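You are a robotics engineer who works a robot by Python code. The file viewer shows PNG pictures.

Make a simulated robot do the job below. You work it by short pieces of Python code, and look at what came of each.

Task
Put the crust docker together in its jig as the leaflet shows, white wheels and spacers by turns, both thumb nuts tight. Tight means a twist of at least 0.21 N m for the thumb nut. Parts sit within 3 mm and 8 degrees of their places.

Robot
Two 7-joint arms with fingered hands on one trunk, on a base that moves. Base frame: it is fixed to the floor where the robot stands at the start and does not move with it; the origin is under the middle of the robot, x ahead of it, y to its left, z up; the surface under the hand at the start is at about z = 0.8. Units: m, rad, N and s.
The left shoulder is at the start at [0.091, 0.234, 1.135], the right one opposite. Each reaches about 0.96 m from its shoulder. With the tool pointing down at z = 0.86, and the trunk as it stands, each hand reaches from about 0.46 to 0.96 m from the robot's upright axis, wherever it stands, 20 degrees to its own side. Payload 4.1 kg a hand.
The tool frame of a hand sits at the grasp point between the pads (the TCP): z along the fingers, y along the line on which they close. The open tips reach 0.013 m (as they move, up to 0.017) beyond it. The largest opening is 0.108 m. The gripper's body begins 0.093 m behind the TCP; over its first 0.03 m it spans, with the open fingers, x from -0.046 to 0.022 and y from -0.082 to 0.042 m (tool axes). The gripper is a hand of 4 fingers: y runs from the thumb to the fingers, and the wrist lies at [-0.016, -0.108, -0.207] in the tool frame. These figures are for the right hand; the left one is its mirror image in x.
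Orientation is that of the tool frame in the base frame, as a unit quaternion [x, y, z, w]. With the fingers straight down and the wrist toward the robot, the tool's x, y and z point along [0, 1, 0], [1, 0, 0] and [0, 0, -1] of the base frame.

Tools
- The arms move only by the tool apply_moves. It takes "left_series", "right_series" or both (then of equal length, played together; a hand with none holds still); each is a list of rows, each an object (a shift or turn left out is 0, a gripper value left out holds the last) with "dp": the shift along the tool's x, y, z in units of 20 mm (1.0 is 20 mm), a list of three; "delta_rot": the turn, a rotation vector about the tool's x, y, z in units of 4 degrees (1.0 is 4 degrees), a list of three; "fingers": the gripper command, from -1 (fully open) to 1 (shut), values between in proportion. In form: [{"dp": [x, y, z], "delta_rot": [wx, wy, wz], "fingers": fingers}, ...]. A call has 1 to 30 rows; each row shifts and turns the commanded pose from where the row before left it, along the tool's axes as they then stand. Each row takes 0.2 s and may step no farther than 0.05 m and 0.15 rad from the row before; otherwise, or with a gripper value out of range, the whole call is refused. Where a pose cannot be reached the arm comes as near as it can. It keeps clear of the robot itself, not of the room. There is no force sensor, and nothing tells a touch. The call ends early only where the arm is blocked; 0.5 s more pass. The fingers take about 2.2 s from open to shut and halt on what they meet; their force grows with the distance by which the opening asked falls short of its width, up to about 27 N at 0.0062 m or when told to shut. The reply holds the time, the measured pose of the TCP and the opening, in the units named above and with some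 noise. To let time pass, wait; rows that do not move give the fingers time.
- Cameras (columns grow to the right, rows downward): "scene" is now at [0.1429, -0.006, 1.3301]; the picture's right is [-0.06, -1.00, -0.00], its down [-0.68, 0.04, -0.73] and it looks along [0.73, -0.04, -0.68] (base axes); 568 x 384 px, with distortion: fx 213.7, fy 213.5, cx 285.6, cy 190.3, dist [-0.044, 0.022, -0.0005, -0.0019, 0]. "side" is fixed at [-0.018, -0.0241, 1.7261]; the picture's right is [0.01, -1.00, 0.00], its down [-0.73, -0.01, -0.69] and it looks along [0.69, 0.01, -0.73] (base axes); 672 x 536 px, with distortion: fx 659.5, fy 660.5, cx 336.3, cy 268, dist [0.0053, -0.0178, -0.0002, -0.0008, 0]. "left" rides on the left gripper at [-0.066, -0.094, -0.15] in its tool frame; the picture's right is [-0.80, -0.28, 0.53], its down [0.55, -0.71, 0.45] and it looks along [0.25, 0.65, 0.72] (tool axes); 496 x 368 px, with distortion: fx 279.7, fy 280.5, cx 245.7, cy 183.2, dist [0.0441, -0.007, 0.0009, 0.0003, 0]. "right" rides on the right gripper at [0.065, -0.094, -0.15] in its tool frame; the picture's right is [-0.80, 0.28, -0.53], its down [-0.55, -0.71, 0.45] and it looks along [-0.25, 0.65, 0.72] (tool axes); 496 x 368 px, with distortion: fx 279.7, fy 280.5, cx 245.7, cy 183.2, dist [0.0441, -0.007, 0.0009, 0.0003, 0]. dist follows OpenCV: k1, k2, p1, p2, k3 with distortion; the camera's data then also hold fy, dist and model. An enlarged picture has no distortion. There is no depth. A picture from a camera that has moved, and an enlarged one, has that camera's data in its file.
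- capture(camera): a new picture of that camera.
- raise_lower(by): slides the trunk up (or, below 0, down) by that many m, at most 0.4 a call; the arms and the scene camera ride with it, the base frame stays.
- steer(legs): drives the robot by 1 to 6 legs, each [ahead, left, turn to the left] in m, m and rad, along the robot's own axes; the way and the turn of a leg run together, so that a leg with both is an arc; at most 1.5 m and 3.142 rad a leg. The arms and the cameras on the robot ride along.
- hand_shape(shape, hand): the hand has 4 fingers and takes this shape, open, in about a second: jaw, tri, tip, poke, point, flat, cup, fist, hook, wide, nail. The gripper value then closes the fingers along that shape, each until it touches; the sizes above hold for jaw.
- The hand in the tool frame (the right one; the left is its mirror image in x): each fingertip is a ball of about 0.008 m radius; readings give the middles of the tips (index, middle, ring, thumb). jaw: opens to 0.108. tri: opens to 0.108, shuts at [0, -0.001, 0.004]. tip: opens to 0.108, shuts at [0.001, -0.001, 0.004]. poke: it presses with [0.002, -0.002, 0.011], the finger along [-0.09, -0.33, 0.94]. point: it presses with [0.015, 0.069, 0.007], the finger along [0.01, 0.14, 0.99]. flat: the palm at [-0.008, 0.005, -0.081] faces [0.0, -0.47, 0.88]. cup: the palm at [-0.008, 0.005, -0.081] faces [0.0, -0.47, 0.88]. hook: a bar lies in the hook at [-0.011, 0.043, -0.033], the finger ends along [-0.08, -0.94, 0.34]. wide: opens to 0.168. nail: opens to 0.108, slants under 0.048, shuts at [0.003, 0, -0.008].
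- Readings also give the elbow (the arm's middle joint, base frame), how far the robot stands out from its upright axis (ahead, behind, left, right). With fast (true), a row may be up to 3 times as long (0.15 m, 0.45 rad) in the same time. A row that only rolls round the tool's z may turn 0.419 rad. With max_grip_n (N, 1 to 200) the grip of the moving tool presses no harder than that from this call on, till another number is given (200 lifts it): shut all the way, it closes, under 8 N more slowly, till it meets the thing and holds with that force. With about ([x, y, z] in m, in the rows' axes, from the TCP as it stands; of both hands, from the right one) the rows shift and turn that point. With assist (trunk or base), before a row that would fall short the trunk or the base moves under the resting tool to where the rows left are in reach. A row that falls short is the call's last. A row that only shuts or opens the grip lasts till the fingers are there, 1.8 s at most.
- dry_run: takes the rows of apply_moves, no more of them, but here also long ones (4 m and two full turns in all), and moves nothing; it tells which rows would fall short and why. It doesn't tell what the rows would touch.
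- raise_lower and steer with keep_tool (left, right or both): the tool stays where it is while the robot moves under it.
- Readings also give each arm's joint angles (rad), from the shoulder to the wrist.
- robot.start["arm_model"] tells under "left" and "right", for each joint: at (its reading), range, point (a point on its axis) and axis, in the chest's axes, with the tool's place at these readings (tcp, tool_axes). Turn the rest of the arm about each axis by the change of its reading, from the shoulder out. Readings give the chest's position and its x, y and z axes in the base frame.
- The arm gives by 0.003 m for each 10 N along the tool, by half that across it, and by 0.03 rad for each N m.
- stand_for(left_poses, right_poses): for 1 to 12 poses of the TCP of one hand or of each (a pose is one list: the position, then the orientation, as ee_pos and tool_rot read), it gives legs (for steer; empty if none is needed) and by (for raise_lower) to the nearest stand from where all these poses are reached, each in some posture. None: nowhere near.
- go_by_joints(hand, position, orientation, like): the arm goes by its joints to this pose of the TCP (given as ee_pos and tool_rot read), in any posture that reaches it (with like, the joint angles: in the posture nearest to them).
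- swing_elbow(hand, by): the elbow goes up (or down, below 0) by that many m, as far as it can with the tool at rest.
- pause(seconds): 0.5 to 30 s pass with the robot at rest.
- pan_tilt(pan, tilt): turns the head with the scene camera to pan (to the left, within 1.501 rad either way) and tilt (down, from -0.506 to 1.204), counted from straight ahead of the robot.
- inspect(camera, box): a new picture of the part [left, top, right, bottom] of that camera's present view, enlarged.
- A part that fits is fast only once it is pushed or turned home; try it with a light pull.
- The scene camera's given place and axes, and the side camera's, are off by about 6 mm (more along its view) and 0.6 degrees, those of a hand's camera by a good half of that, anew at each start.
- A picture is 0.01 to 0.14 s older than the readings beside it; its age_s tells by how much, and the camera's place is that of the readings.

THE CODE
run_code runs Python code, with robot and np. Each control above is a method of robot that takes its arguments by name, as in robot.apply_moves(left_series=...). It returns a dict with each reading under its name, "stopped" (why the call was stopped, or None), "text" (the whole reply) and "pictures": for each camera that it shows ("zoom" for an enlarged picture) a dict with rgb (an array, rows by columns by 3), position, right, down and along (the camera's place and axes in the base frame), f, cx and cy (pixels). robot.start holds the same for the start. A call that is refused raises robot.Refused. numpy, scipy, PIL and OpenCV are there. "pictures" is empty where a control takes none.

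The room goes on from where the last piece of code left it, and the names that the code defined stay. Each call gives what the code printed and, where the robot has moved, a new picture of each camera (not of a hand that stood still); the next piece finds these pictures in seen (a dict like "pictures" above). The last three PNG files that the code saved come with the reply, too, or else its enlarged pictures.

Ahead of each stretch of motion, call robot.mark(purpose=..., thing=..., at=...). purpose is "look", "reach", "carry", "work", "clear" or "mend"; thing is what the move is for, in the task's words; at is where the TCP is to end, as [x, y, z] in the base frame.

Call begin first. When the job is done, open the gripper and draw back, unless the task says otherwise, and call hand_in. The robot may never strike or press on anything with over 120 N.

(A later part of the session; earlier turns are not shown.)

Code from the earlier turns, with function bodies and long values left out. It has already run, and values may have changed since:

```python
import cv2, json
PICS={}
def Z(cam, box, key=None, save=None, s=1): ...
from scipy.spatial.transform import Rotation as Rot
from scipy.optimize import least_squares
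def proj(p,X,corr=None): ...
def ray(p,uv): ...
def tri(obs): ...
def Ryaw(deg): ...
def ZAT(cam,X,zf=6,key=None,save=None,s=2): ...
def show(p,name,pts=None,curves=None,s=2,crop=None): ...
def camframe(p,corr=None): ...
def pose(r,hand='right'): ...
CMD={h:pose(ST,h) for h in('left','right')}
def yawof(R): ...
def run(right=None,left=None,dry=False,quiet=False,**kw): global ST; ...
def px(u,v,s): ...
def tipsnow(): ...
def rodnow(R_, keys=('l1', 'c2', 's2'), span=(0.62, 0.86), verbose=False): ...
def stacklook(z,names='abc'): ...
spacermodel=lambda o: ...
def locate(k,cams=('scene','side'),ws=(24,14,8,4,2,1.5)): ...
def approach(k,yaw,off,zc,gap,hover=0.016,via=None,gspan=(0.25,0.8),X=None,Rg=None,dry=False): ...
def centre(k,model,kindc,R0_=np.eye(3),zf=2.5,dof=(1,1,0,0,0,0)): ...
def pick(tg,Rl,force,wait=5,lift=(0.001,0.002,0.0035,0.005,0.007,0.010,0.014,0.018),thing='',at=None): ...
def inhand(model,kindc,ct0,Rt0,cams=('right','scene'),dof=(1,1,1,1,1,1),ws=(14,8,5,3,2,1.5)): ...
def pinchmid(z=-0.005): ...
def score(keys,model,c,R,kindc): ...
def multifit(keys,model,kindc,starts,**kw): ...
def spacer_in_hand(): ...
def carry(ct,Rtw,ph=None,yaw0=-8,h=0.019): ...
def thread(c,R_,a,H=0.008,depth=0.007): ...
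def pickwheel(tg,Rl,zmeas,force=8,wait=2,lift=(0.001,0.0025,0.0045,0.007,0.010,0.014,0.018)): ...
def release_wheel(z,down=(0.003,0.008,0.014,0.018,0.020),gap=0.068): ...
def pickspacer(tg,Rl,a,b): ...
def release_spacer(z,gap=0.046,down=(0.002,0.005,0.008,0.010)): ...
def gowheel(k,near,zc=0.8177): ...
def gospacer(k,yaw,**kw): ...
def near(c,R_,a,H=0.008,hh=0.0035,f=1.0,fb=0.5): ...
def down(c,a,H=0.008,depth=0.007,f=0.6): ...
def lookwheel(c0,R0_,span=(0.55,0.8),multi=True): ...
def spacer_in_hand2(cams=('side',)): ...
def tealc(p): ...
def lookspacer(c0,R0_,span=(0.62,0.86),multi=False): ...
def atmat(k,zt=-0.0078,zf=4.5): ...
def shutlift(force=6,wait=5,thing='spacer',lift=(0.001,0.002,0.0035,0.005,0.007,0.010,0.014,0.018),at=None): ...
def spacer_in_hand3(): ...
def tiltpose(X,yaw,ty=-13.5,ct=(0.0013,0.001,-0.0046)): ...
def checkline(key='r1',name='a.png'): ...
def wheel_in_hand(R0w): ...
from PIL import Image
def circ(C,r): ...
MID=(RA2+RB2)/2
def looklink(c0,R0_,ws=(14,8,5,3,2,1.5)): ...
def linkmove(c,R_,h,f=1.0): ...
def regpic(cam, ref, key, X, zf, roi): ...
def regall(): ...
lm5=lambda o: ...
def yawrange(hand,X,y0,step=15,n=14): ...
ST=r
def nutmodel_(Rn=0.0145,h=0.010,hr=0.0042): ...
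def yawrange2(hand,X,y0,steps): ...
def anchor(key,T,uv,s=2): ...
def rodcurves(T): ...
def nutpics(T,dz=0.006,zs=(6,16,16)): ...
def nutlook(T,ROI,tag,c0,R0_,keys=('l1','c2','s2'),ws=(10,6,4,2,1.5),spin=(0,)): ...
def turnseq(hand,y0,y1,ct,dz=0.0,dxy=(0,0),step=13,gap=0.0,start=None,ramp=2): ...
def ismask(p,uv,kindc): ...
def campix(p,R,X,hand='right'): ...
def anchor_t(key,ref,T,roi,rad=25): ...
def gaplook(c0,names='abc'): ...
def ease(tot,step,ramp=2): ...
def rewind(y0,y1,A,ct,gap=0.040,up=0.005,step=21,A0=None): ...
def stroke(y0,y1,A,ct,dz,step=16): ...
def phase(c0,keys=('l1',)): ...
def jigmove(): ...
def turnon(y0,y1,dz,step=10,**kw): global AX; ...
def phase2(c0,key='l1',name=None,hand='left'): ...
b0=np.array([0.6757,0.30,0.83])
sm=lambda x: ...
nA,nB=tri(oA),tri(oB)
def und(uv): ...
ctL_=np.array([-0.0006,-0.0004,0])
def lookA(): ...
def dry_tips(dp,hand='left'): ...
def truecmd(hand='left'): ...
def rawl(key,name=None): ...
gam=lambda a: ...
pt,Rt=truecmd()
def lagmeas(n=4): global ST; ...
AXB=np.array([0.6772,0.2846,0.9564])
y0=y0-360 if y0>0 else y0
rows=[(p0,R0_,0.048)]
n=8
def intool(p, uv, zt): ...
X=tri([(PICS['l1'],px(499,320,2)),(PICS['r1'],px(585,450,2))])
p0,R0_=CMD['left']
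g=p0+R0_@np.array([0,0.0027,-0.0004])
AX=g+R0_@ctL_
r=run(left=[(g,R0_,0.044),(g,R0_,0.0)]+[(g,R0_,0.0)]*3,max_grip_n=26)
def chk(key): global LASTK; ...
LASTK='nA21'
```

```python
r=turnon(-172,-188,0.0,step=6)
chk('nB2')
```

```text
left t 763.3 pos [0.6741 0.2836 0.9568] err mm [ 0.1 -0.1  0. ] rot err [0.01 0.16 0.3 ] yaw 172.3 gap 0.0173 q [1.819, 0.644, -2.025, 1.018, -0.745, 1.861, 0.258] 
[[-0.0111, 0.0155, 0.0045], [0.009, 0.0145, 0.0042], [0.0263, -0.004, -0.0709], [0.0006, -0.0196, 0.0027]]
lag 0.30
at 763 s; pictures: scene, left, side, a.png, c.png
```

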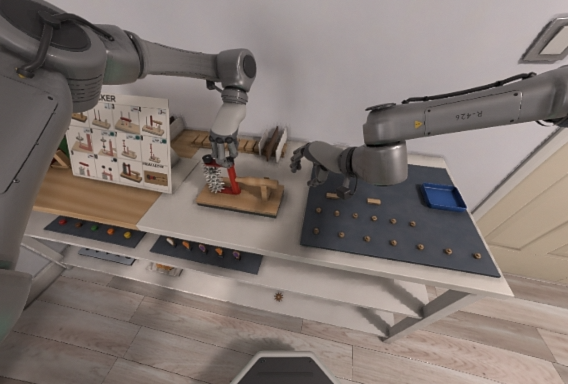

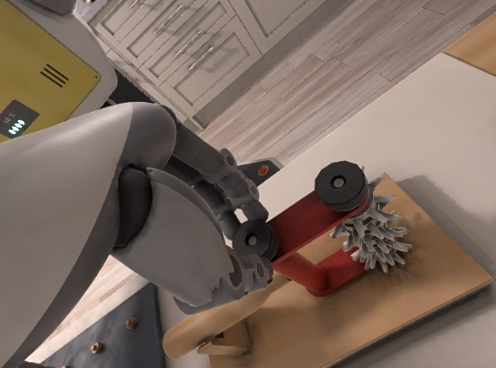

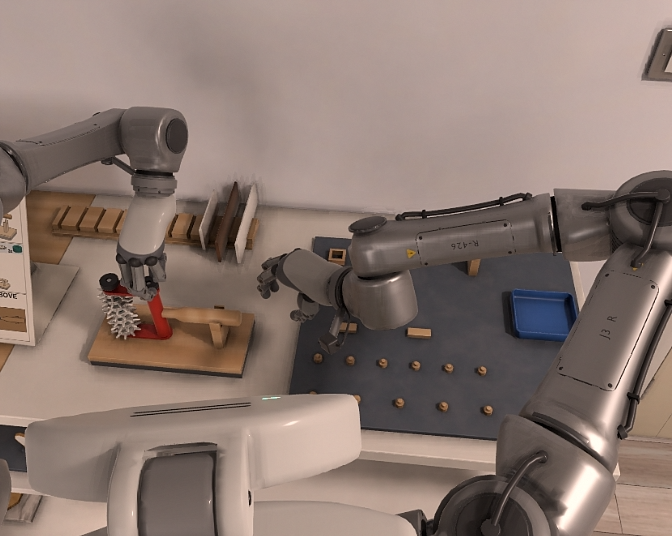

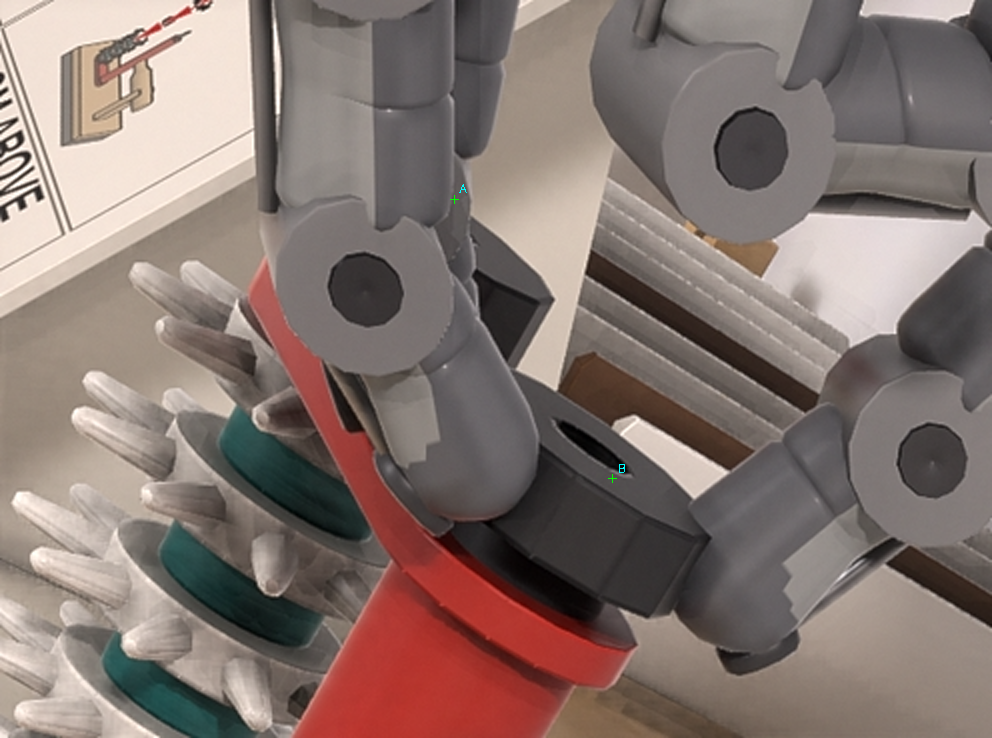

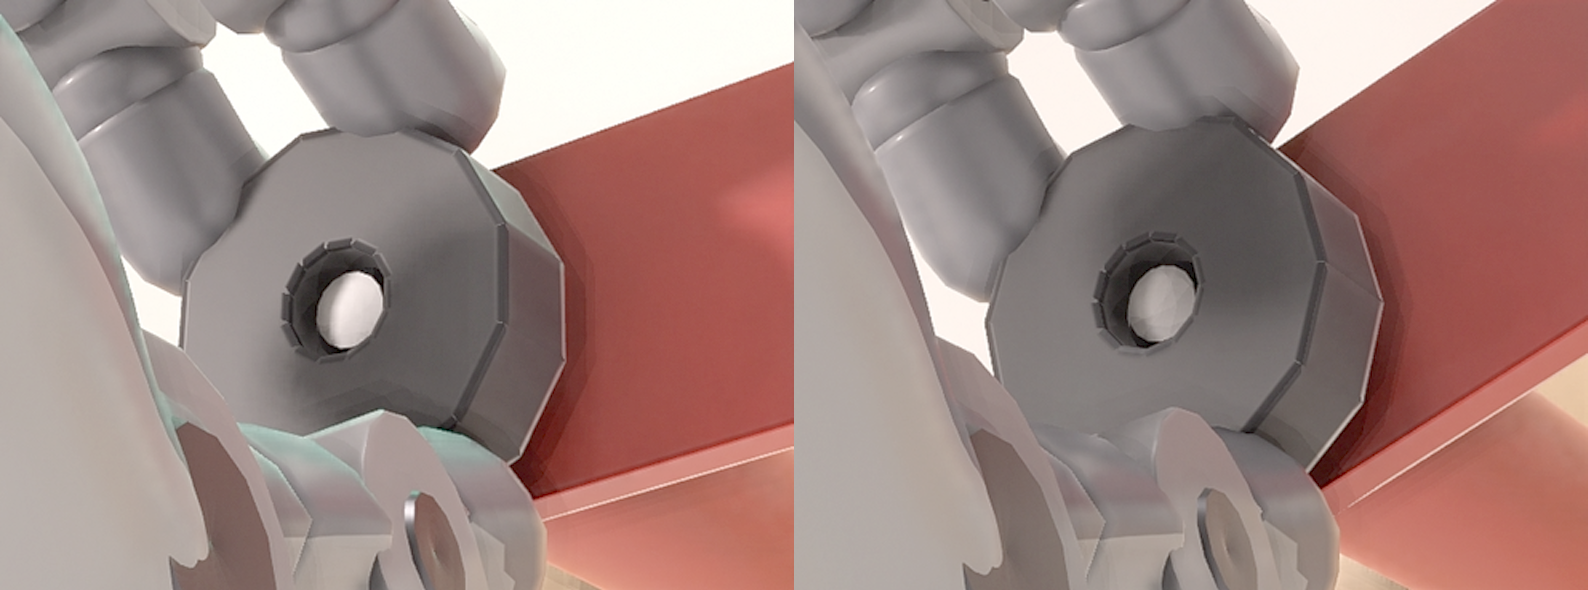

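```python
BOX={'cab':[100,0,200,74],'base':[225,140,305,200],'jigc':[360,160,440,220],'tab':[400,40,490,107],'jigr':[410,250,496,314],'mat':[60,300,150,367],'floor':[200,30,300,104],'cab2':[280,0,380,74]}
def snaps(tag):
    for k,b in BOX.items(): Z('left',b,tag+k)
snaps('ld_'); STld=ST
ims=[cv2.resize(PICS['ld_'+k]['rgb'],(400,297)) for k in BOX]
Image.fromarray(np.vstack([np.hstack(ims[:4]),np.hstack(ims[4:])])).save('a.png')
```

```text
at 763 s; pictures: a.png
```

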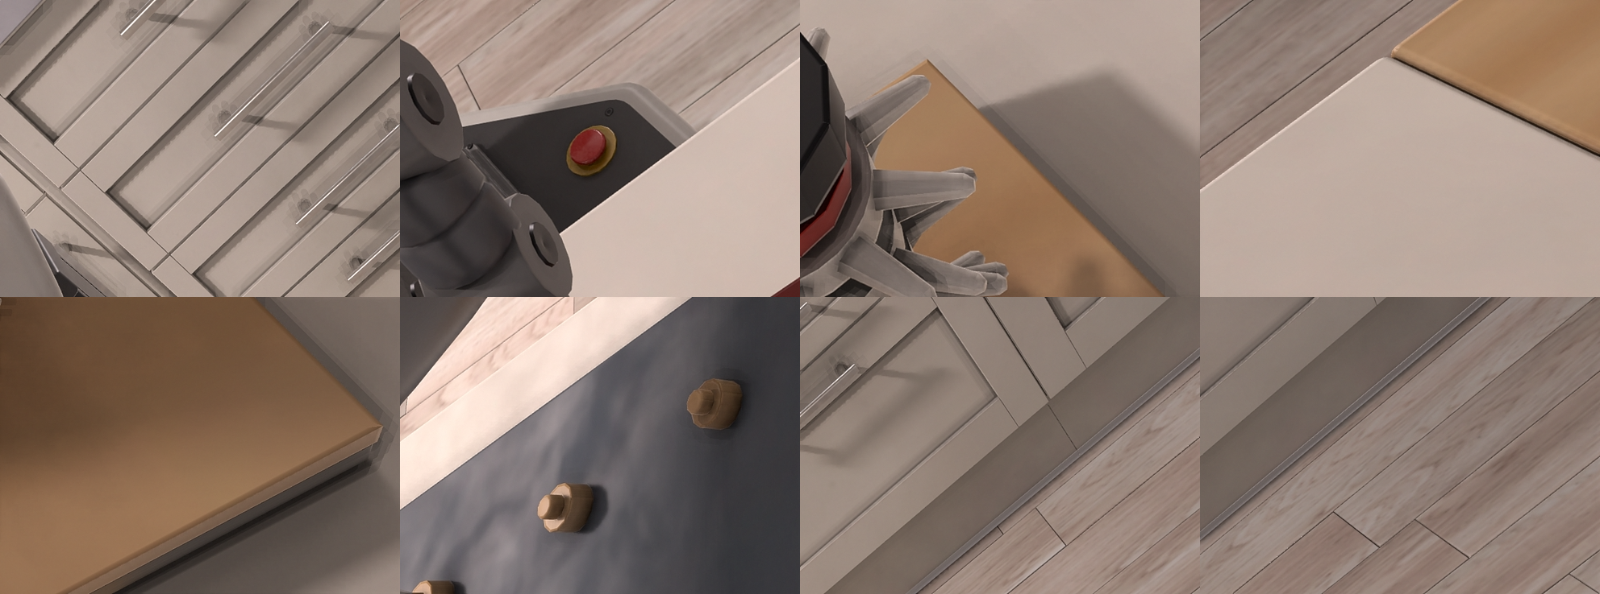

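```python
r=turnon(-188,-200,0.0,step=5,max_grip_n=27)
chk('nB3')
snaps('ld_'); STld=ST
ims=[cv2.resize(PICS['ld_'+k]['rgb'],(400,297)) for k in BOX]
Image.fromarray(np.vstack([np.hstack(ims[:4]),np.hstack(ims[4:])])).save('b.png')
```

```text
left t 764.8 pos [0.6745 0.2836 0.9566] err mm [ 0.6 -0.2 -0.2] rot err [0.09 0.07 0.62] yaw 160.6 gap 0.0172 q [1.841, 0.625, -2.019, 1.044, -0.845, 1.874, 0.103] 
[[-0.0095, 0.0158, 0.0045], [0.0093, 0.0148, 0.0042], [0.0263, -0.004, -0.0709], [0.0006, -0.0196, 0.0027]]
lag 0.62
at 765 s; pictures: scene, left, side, a.png, c.png, b.png
```

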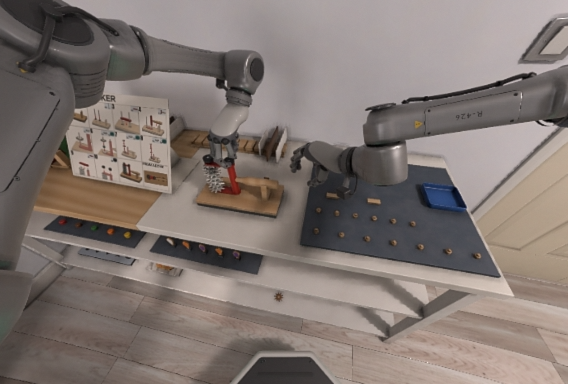

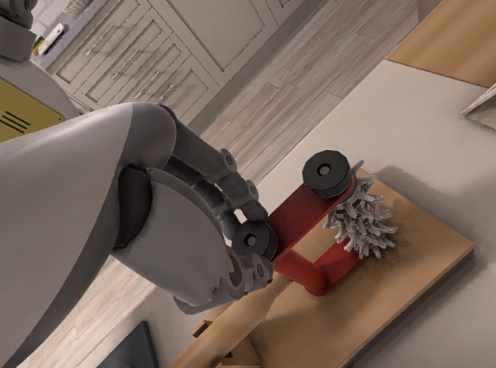

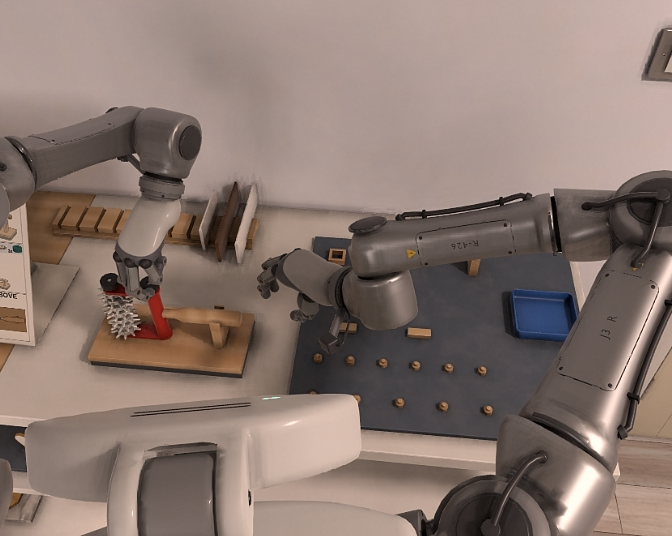

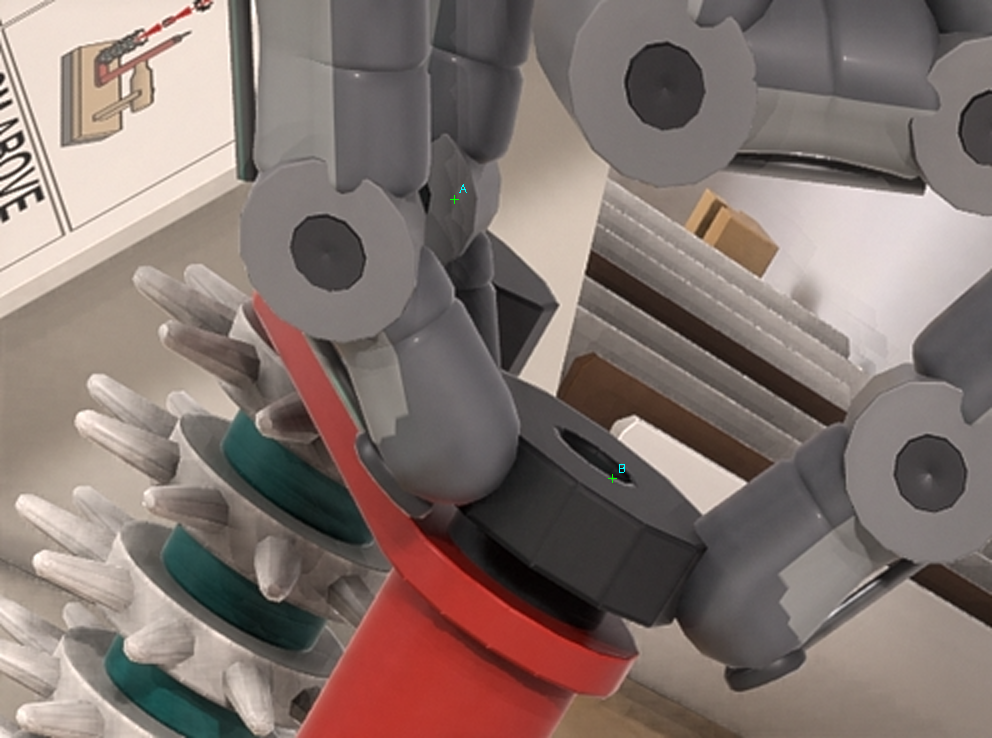

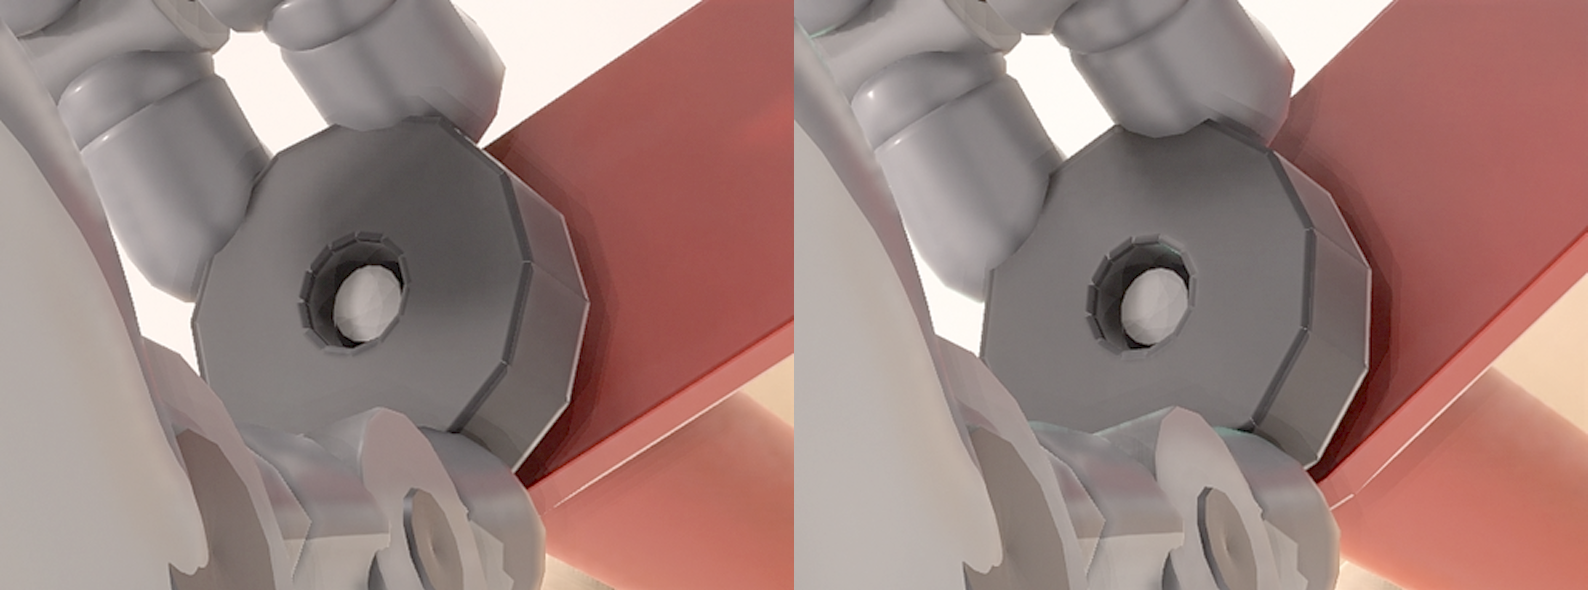

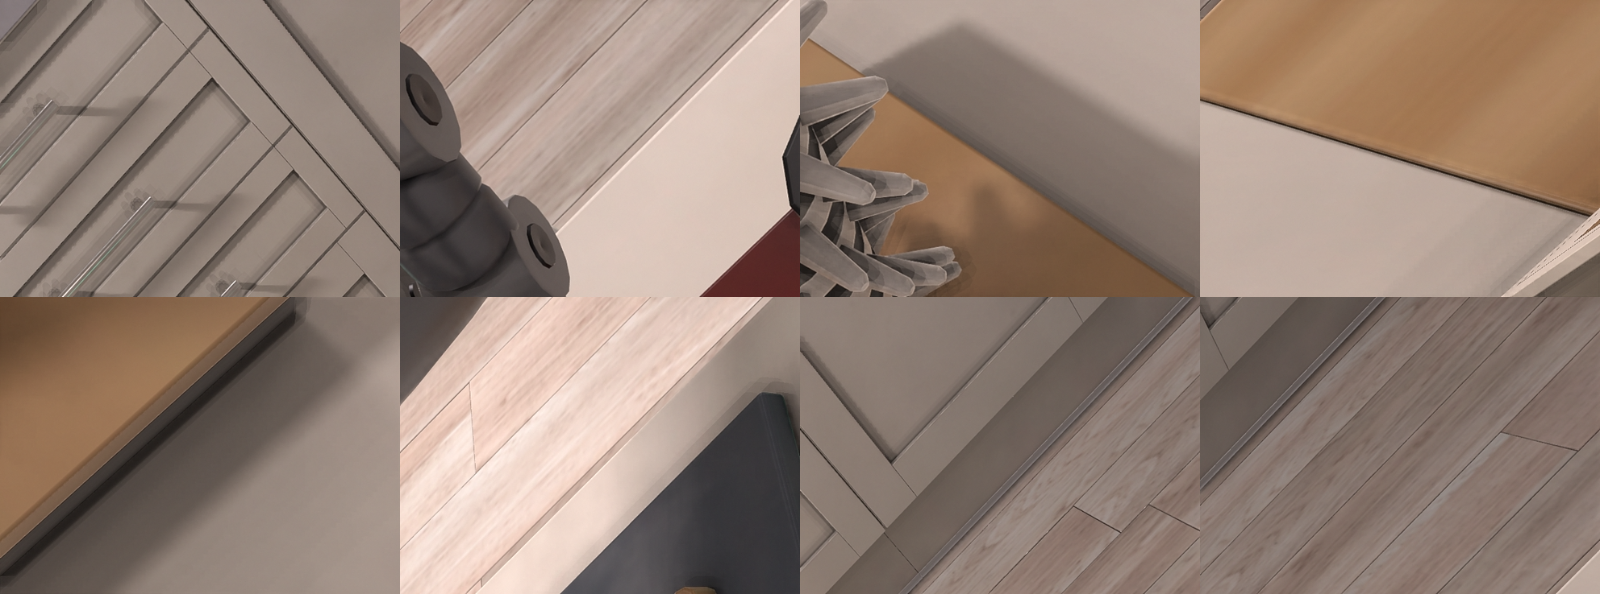

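```python
BOX.update({'jigc':[430,215,496,264],'tab':[350,30,430,90],'jigr':[440,90,496,132]}); BOX.pop('base')
snaps('ld_')
p0,R0_=CMD['left']
robot.mark(purpose='clear',thing='thumb nut on the handle rod',at=[float(a) for a in p0])
r=run(left=[(p0,R0_,0.048)]); print(r['left_fingertips'])
snaps('un_')
def feats(k):
    a,b=PICS['ld_'+k],PICS['un_'+k]; g=lambda p: cv2.GaussianBlur(cv2.cvtColor(p['rgb'],cv2.COLOR_RGB2GRAY).astype('float32'),(0,0),1.2)
    ga,gb=g(a),g(b); nz=lambda x: np.clip((x-cv2.GaussianBlur(x,(0,0),15))/(x.mean())*400+128,0,255).astype('uint8')
    ga,gb=nz(ga),nz(gb); P=cv2.goodFeaturesToTrack(ga,12,0.15,20,blockSize=11)
    Q,s,e=cv2.calcOpticalFlowPyrLK(ga,gb,P,None,winSize=(41,41),maxLevel=3); P2,_,_=cv2.calcOpticalFlowPyrLK(gb,ga,Q,None,winSize=(41,41),maxLevel=3)
    ok=(s[:,0]==1)&(np.linalg.norm(P2-P,axis=2)[:,0]<0.5); return P[ok,0],Q[ok,0]
obs=[]
for k in BOX:
    P,Q=feats(k); a,b=PICS['ld_'+k],PICS['un_'+k]; print(k,len(P),np.median(Q-P,0).round(1) if len(P) else None,a['f'],b['f'],a['cx'],b['cx'])
    for u,v in zip(P,Q): obs.append((k,u,v))
```

```text
left t 766.4 pos [0.6739 0.2843 0.958 ] err mm [-0.   0.5  1.2] rot err [ 0.16 -0.03 -0.04] yaw 160.0 gap 0.0481 q [1.845, 0.625, -2.019, 1.045, -0.85, 1.873, 0.094] 
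[[-0.0096, 0.0321, 0.0042], [0.0108, 0.032, 0.0041], [0.0272, -0.0079, -0.0607], [0.0024, -0.0319, 0.0031]]
cab 10 [-13.2  10.5] 1409.4 1409.4 722.7 722.7
jigc 3 [-12.9 -12.5] 2138.8 2138.8 -1370.8 -1370.8
tab 4 [-20.8   5.3] 1743.0 1743.0 -633.9 -633.9
jigr 7 [-30.6  -5.7] 2498.0 2498.0 -1684.5 -1684.5
mat 8 [-4.3 15.4] 1573.3 1573.3 1021.7 1021.7
floor 9 [-11.9   7.4] 1392.7 1392.7 226.7 226.7
cab2 3 [-15.4   5.4] 1407.2 1407.2 -169.8 -169.8
at 766 s; pictures: scene, left, side, 2401_zoom.png, 2402_zoom.png, 2403_zoom.png
```

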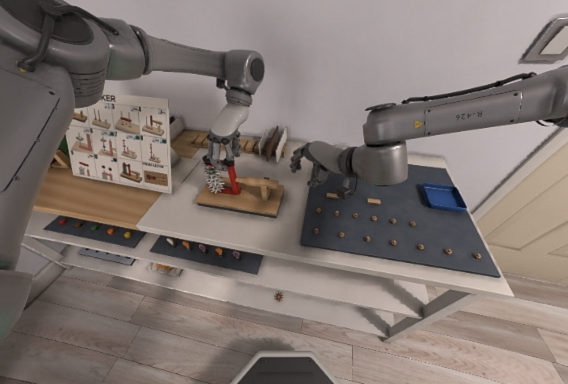

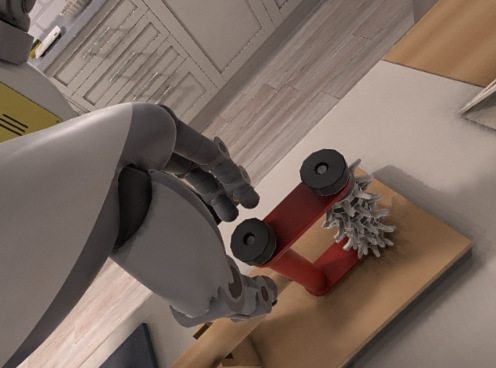

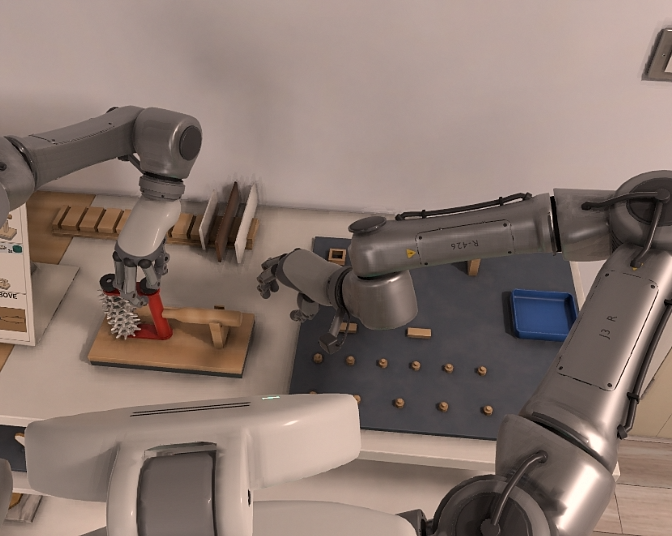

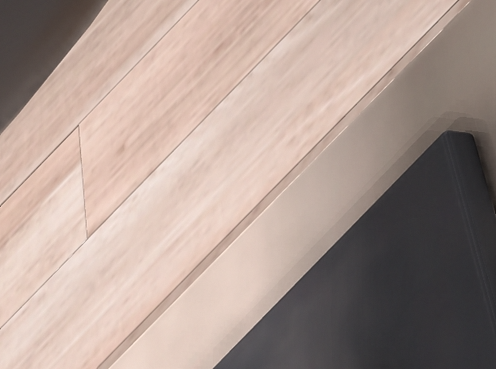

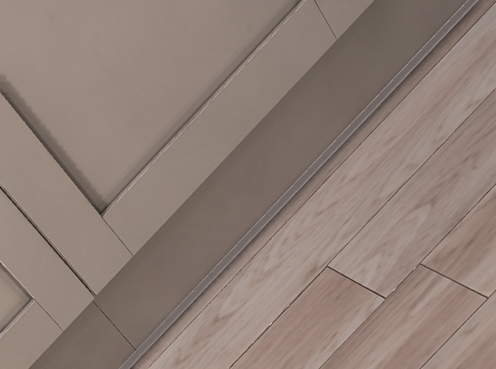

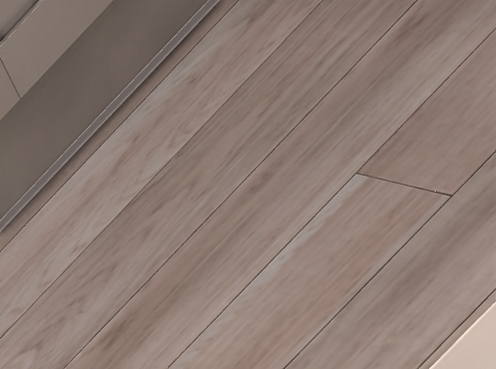

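```python
pl={'cab':None,'jigc':0.82,'tab':0.8,'jigr':0.8,'mat':0.0,'floor':0.0,'cab2':0.0}
o0,Rc=camframe(PICS['ld_cab']); pm=pose(STld,'left')[0]; Xs=[];uvs=[];ks=[]
for k,u,v in obs:
    a=PICS['ld_'+k]; o,d=ray(a,u); z=pl[k]
    if k=='mat' and u[0]+u[1]>480: z=0.8
    Xs.append(o+d*(2.5 if z is None else (z-o[2])/d[2])); uvs.append(v); ks.append(k)
def res(x):
    Rd=Rot.from_rotvec(x[3:]).as_matrix(); out=[]
    for X,v,k in zip(Xs,uvs,ks):
        Xb=pm+Rd.T@(X-pm-x[:3]); out.append(proj(PICS['ld_'+k],Xb)-v)
    return np.ravel(out)
s=least_squares(res,np.zeros(6),loss='cauchy',f_scale=0.7,x_scale=[1e-3]*3+[1e-2]*3)
print('shift mm',(s.x[:3]*1000).round(2),'turn deg',np.degrees(s.x[3:]).round(3),'res',np.median(np.abs(s.fun)).round(2),'twist N m',abs(s.x[5])/0.03)
ZAT('right',[np.array([0.678,0.30,0.885])],2.2,'t1'); show(PICS['t1'],'a.png')
ZAT('side',[np.array([0.678,0.29,0.87])],4,'s3'); show(PICS['s3'],'b.png')
ZAT('scene',[np.array([0.678,0.30,0.88])],5,'c3'); show(PICS['c3'],'c.png')
```

```text
shift mm [0.23 0.28 0.13] turn deg [-0.035 -0.065 -0.641] res 0.14 twist N m 0.3729578201441774
at 766 s; pictures: a.png, b.png, c.png
```

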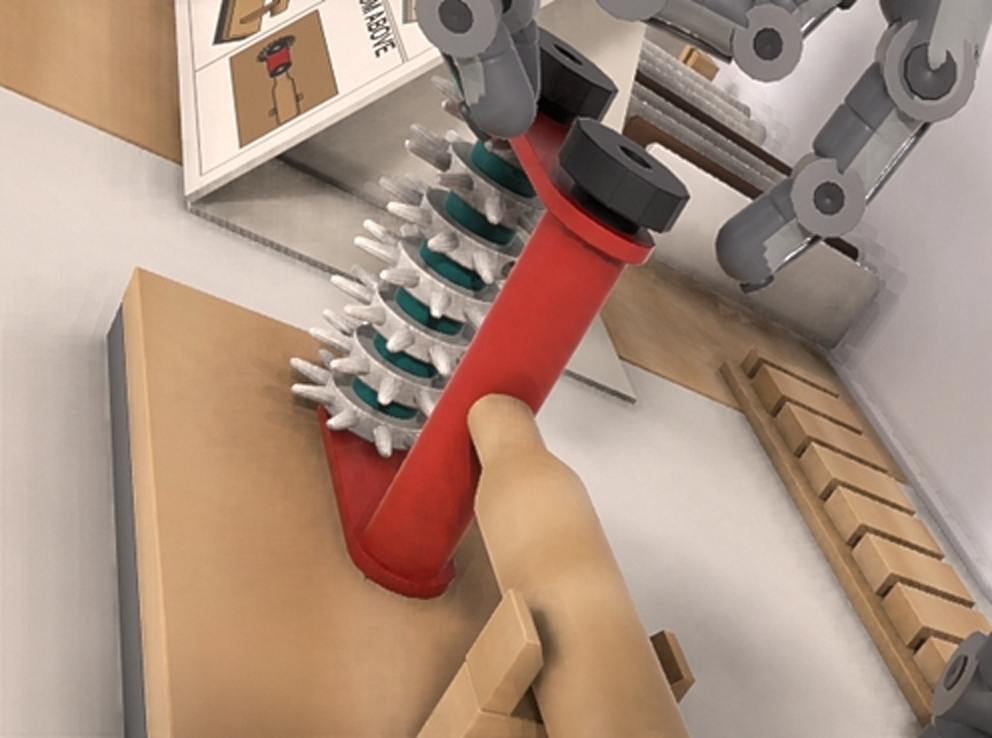

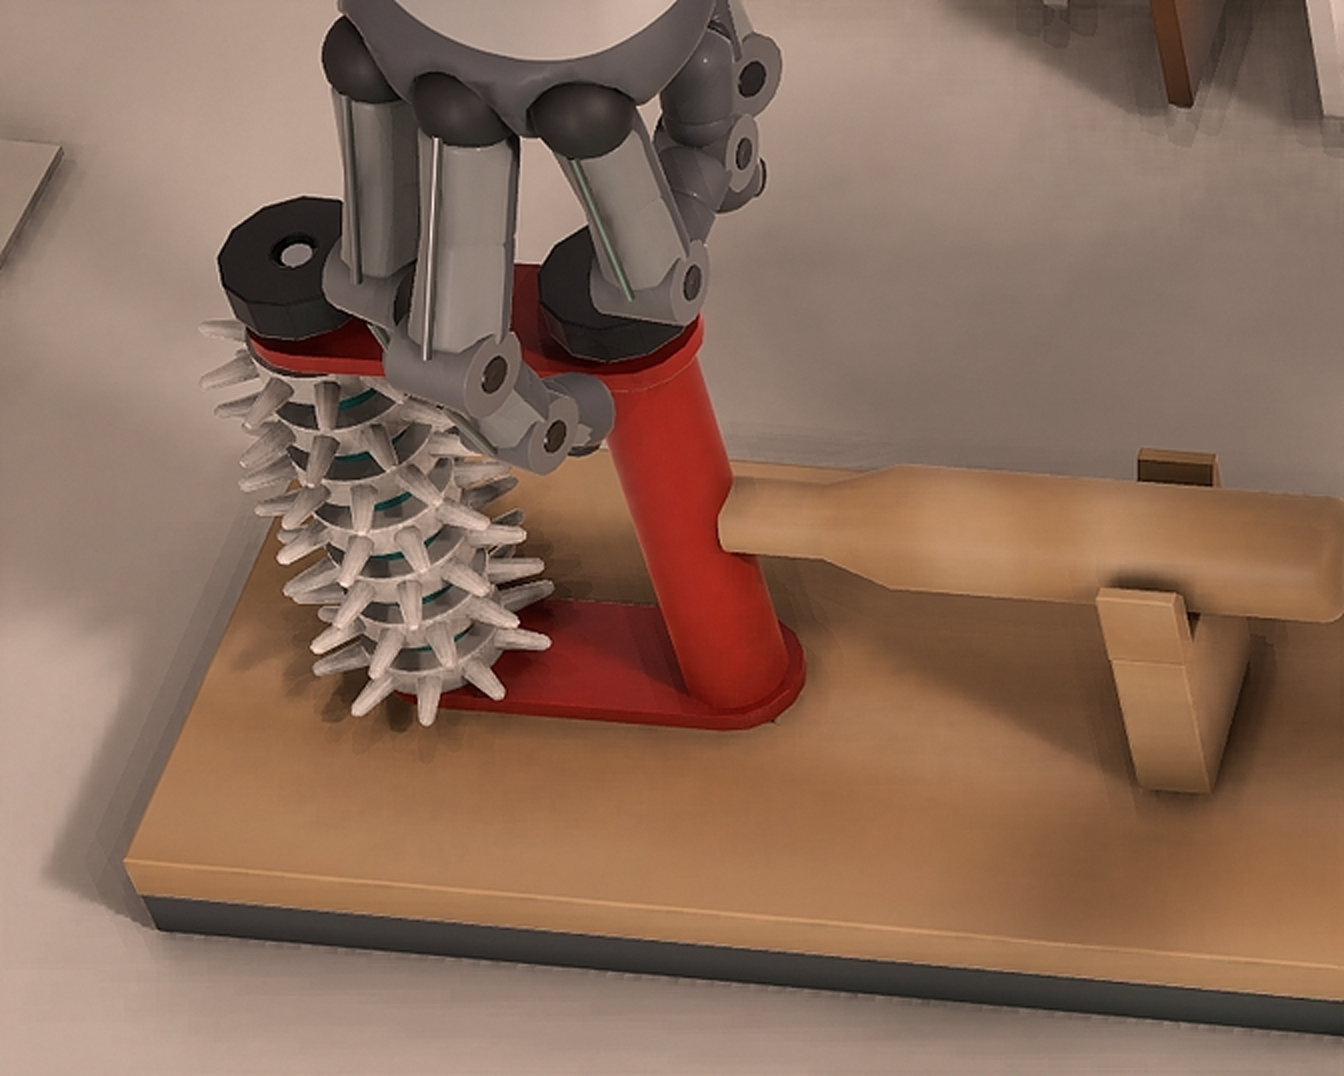

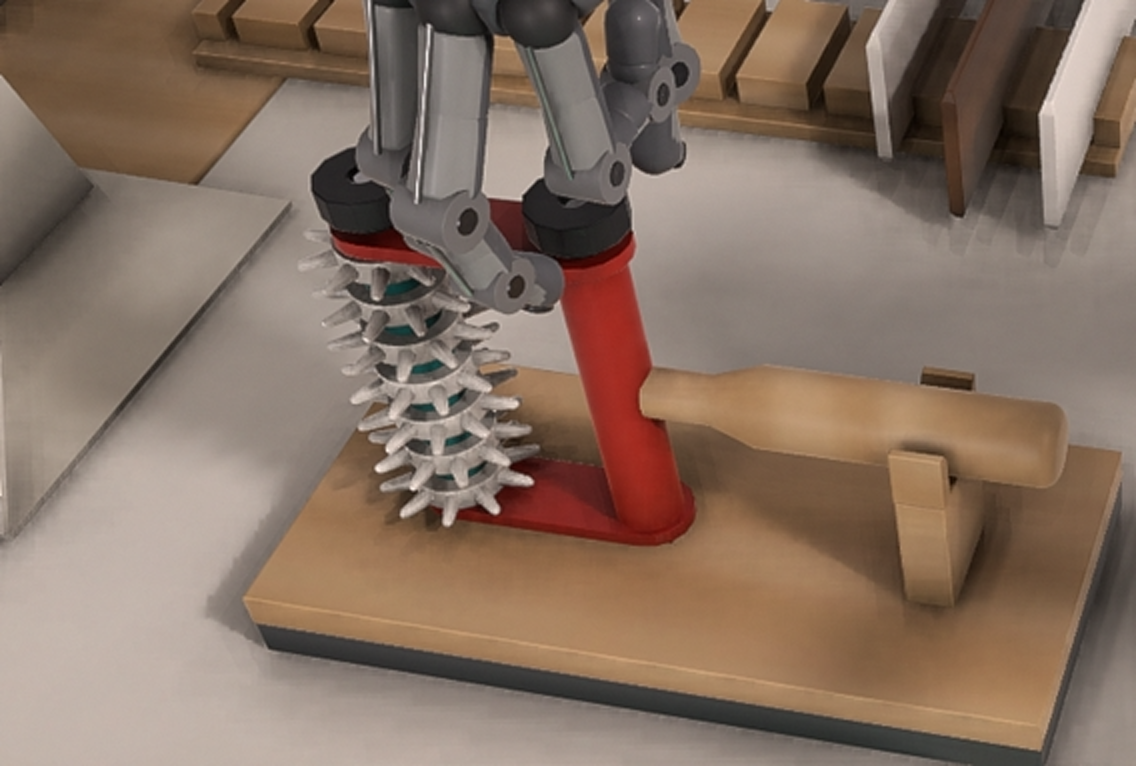

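```python
rawl('nB4'); Z('left',[290,135,365,210],'tA'); ZAT('side',[MID],10,'s2'); ZAT('right',[MID],5,'r1')
Image.fromarray(np.hstack([gam(show(PICS[k],None,s=1.6))[:580] for k in('nB4','tA')])).save('a.png'); print(PICS['tA']['rgb'].shape,PICS['nB4']['rgb'].shape)
Image.fromarray(gam(show(PICS['s2'],None))).save('b.png'); show(PICS['r1'],'c.png')
```

```text
(369, 496, 3) (369, 496, 3)
at 766 s; pictures: a.png, b.png, c.png
```

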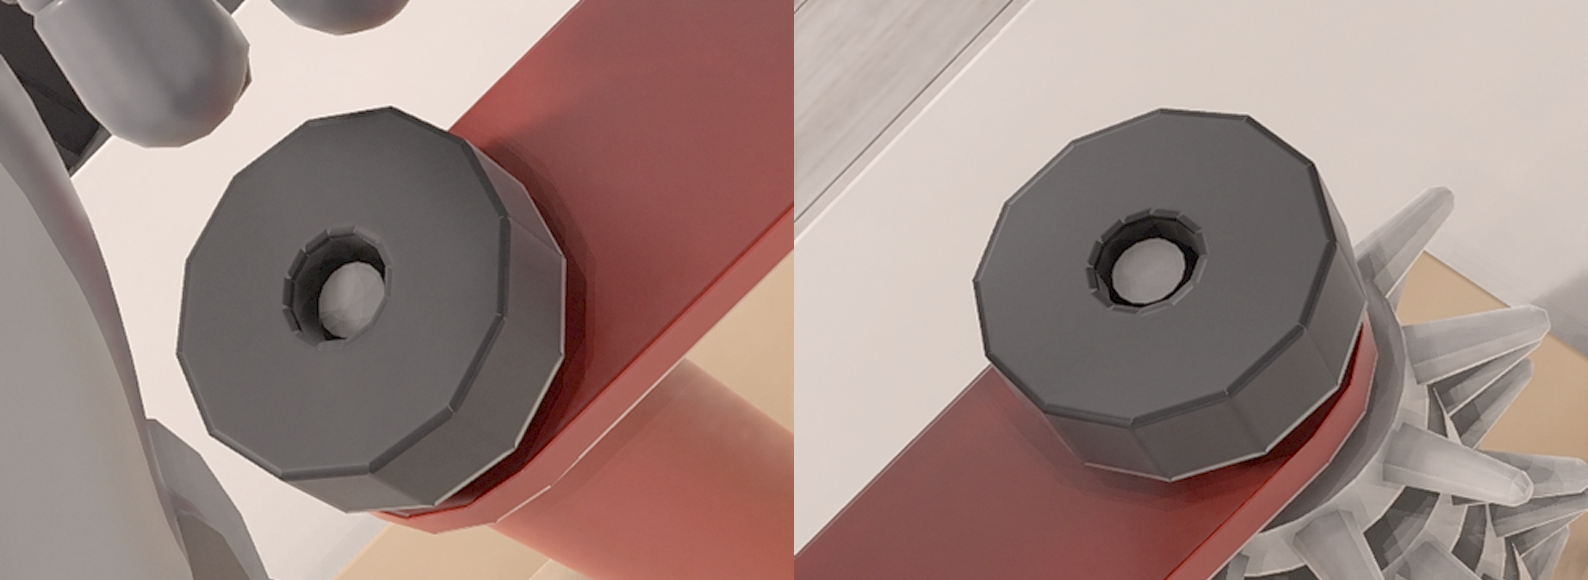

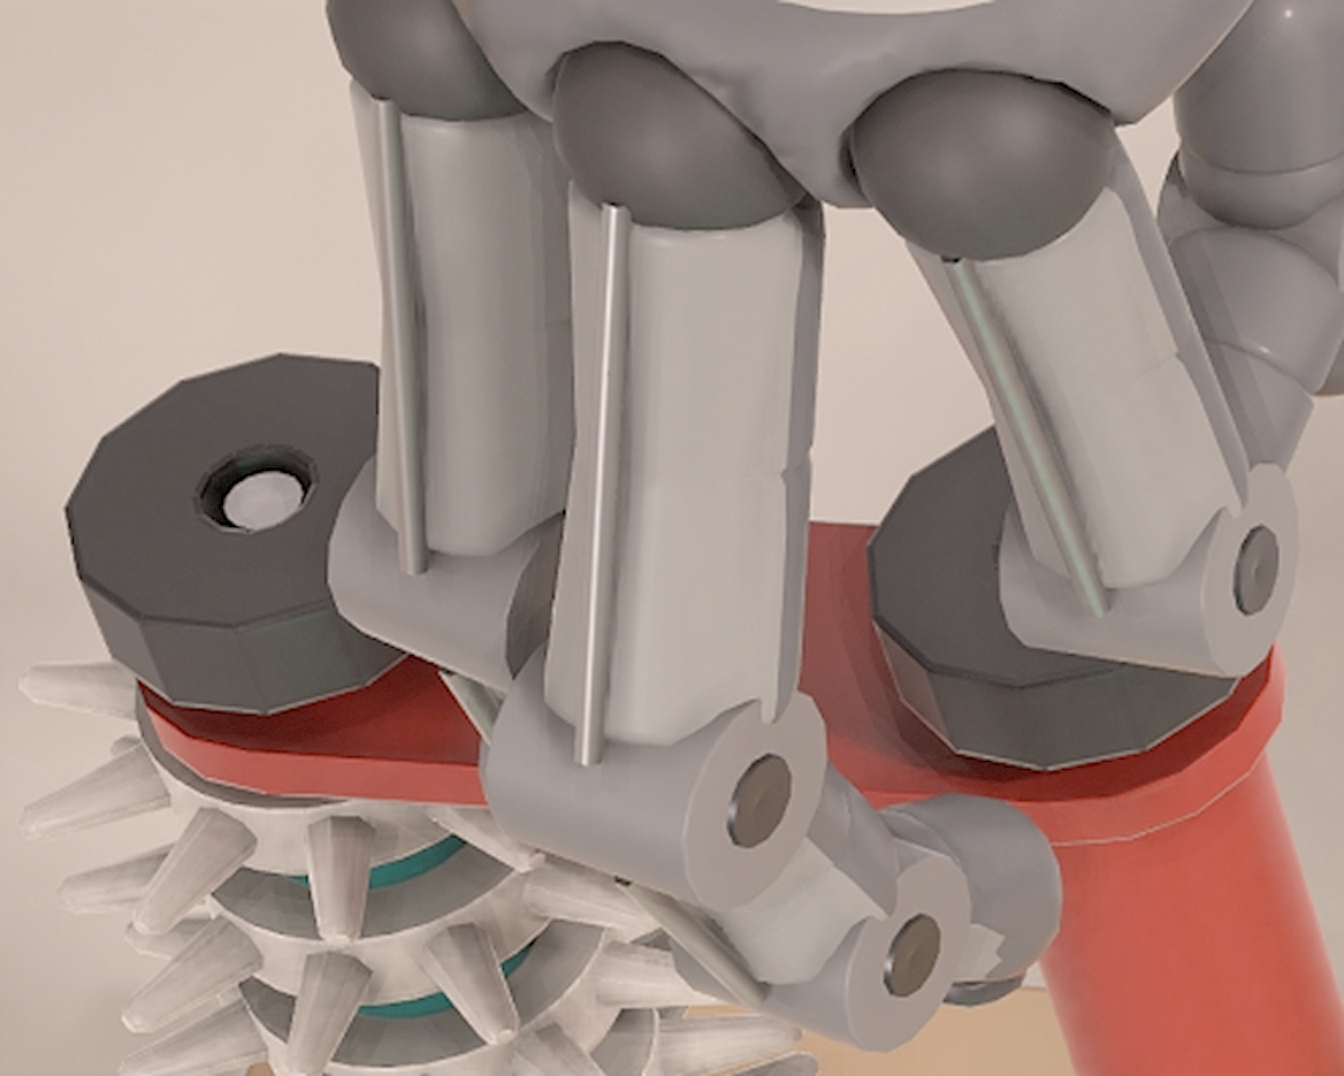

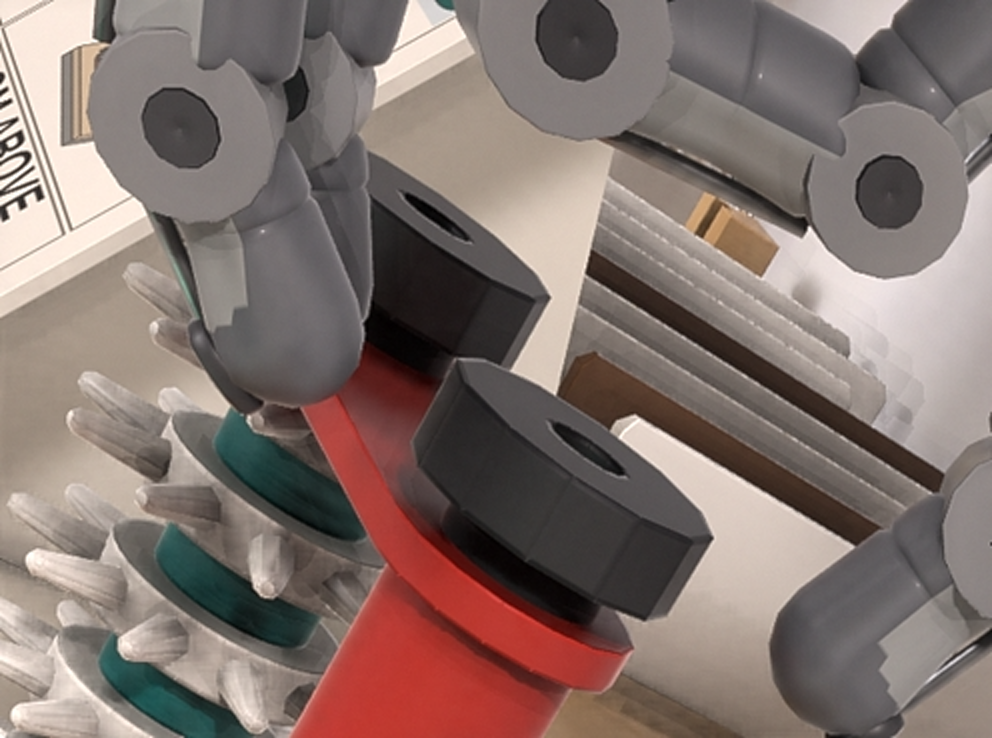

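```python
def onz(p,uv,z):
    o,d=ray(p,uv); return o+d*(z-o[2])/d[2]
VA=np.array([(1165,109),(1249,117),(1313,167),(1335,243),(1300,326),(1228,392),(1131,425),(1046,409),(987,357),(974,281),(1007,203),(1076,140)])-[794,0]
VB=np.array([(311,122),(391,107),(464,141),(503,218),(500,315),(452,408),(371,471),(282,473),(212,432),(178,352),(186,259),(235,176)])
def ring(p,V,z):
    X=np.array([onz(p,px(u,v,1.6),z) for u,v in V]); c=X.mean(0); a=np.arctan2(X[:,1]-c[1],X[:,0]-c[0]); return c,np.degrees(np.angle(np.exp(12j*a).sum()))/12%30,np.linalg.norm(X-c,axis=1).mean()
for zA,zB in((0.9565,0.9575),(0.957,0.958)):
    a=ring(PICS['tA'],VA,zA); b=ring(PICS['nB4'],VB,zB); print(a,b,a[0]-b[0],np.linalg.norm(a[0]-b[0]))
XA=tri([(PICS['tA'],px(353,260,1.6)),(PICS['s2'],px(258,487,2)),(PICS['r1'],px(437,216,2))]); XB=tri([(PICS['nB4'],px(337,287,1.6)),(PICS['r1'],px(588,449,2))]); print(XA,XB)
print('B now',intool(PICS['nB4'],px(337,287,1.6),0),'B good grip',intool(PICS['nB1'],px(336,301,1.6),0),intool(PICS['nB3'],px(348,296,1.6),0), CMD['left'][0])
```

```text
(array([0.6805, 0.3468, 0.9565]), np.float64(6.821206628104602), np.float64(0.014512134030703908)) (array([0.6743, 0.2828, 0.9575]), np.float64(0.2946326710764603), np.float64(0.014596006792082778)) [ 0.0062  0.0639 -0.001 ] 0.06421893479437937
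(array([0.6808, 0.3466, 0.957 ]), np.float64(6.821206628104583), np.float64(0.01446299951691675)) (array([0.6746, 0.2829, 0.958 ]), np.float64(0.29463267107646834), np.float64(0.01454625138665836)) [ 0.0062  0.0637 -0.001 ] 0.06400070763125583
[0.68   0.3474 0.957 ] [0.6745 0.2831 0.9583]
B now [-1.7695 -0.8174  0.    ] B good grip [-1.3072 -1.836   0.    ] [-2.3941 -2.0188  0.    ] [0.6739 0.2838 0.9568]
at 766 s; pictures: none, as the robot has not moved
```

```python
p0,R0_=CMD['left']; ctL_=np.array([0.0003,-0.0004,0])
AX=p0+R0_@(ctL_+[-0.0005,0.0010,0])+[0.0060,0.0641,-0.0011]; print(AX)
y1=-156; g=AX-Ryaw(y1)@ctL_
robot.mark(purpose='reach',thing='thumb nut on the wheel rod',at=[float(a) for a in g])
n=9; rows=[]
for k in range(n):
    f=sm((k+1)/n); R=Ryaw(-200+(y1+200)*(k+1)/n); rows.append((p0+(g-p0)*f+[0,0,0.005*np.sin(np.pi*(k+1)/n)],R,0.052 if k<n-2 else 0.044))
r=run(left=rows); print(r['left_fingertips'])
LASTK='nB1'; chk('nA24')
```

```text
[0.6794 0.3483 0.9557]
left t 768.7 pos [0.6791 0.3486 0.9565] err mm [0.1 0.2 0.8] rot err [-0.13  0.22 -0.01] yaw -156.0 gap 0.0415 q [1.745, 0.815, -2.035, 0.997, -0.571, 1.77, 0.599] 
[[-0.009, 0.0283, 0.0041], [0.01, 0.0278, 0.004], [0.0265, -0.0075, -0.0609], [0.002, -0.0251, 0.0024]]
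lag -0.01
at 769 s; pictures: scene, left, side, a.png, c.png
```

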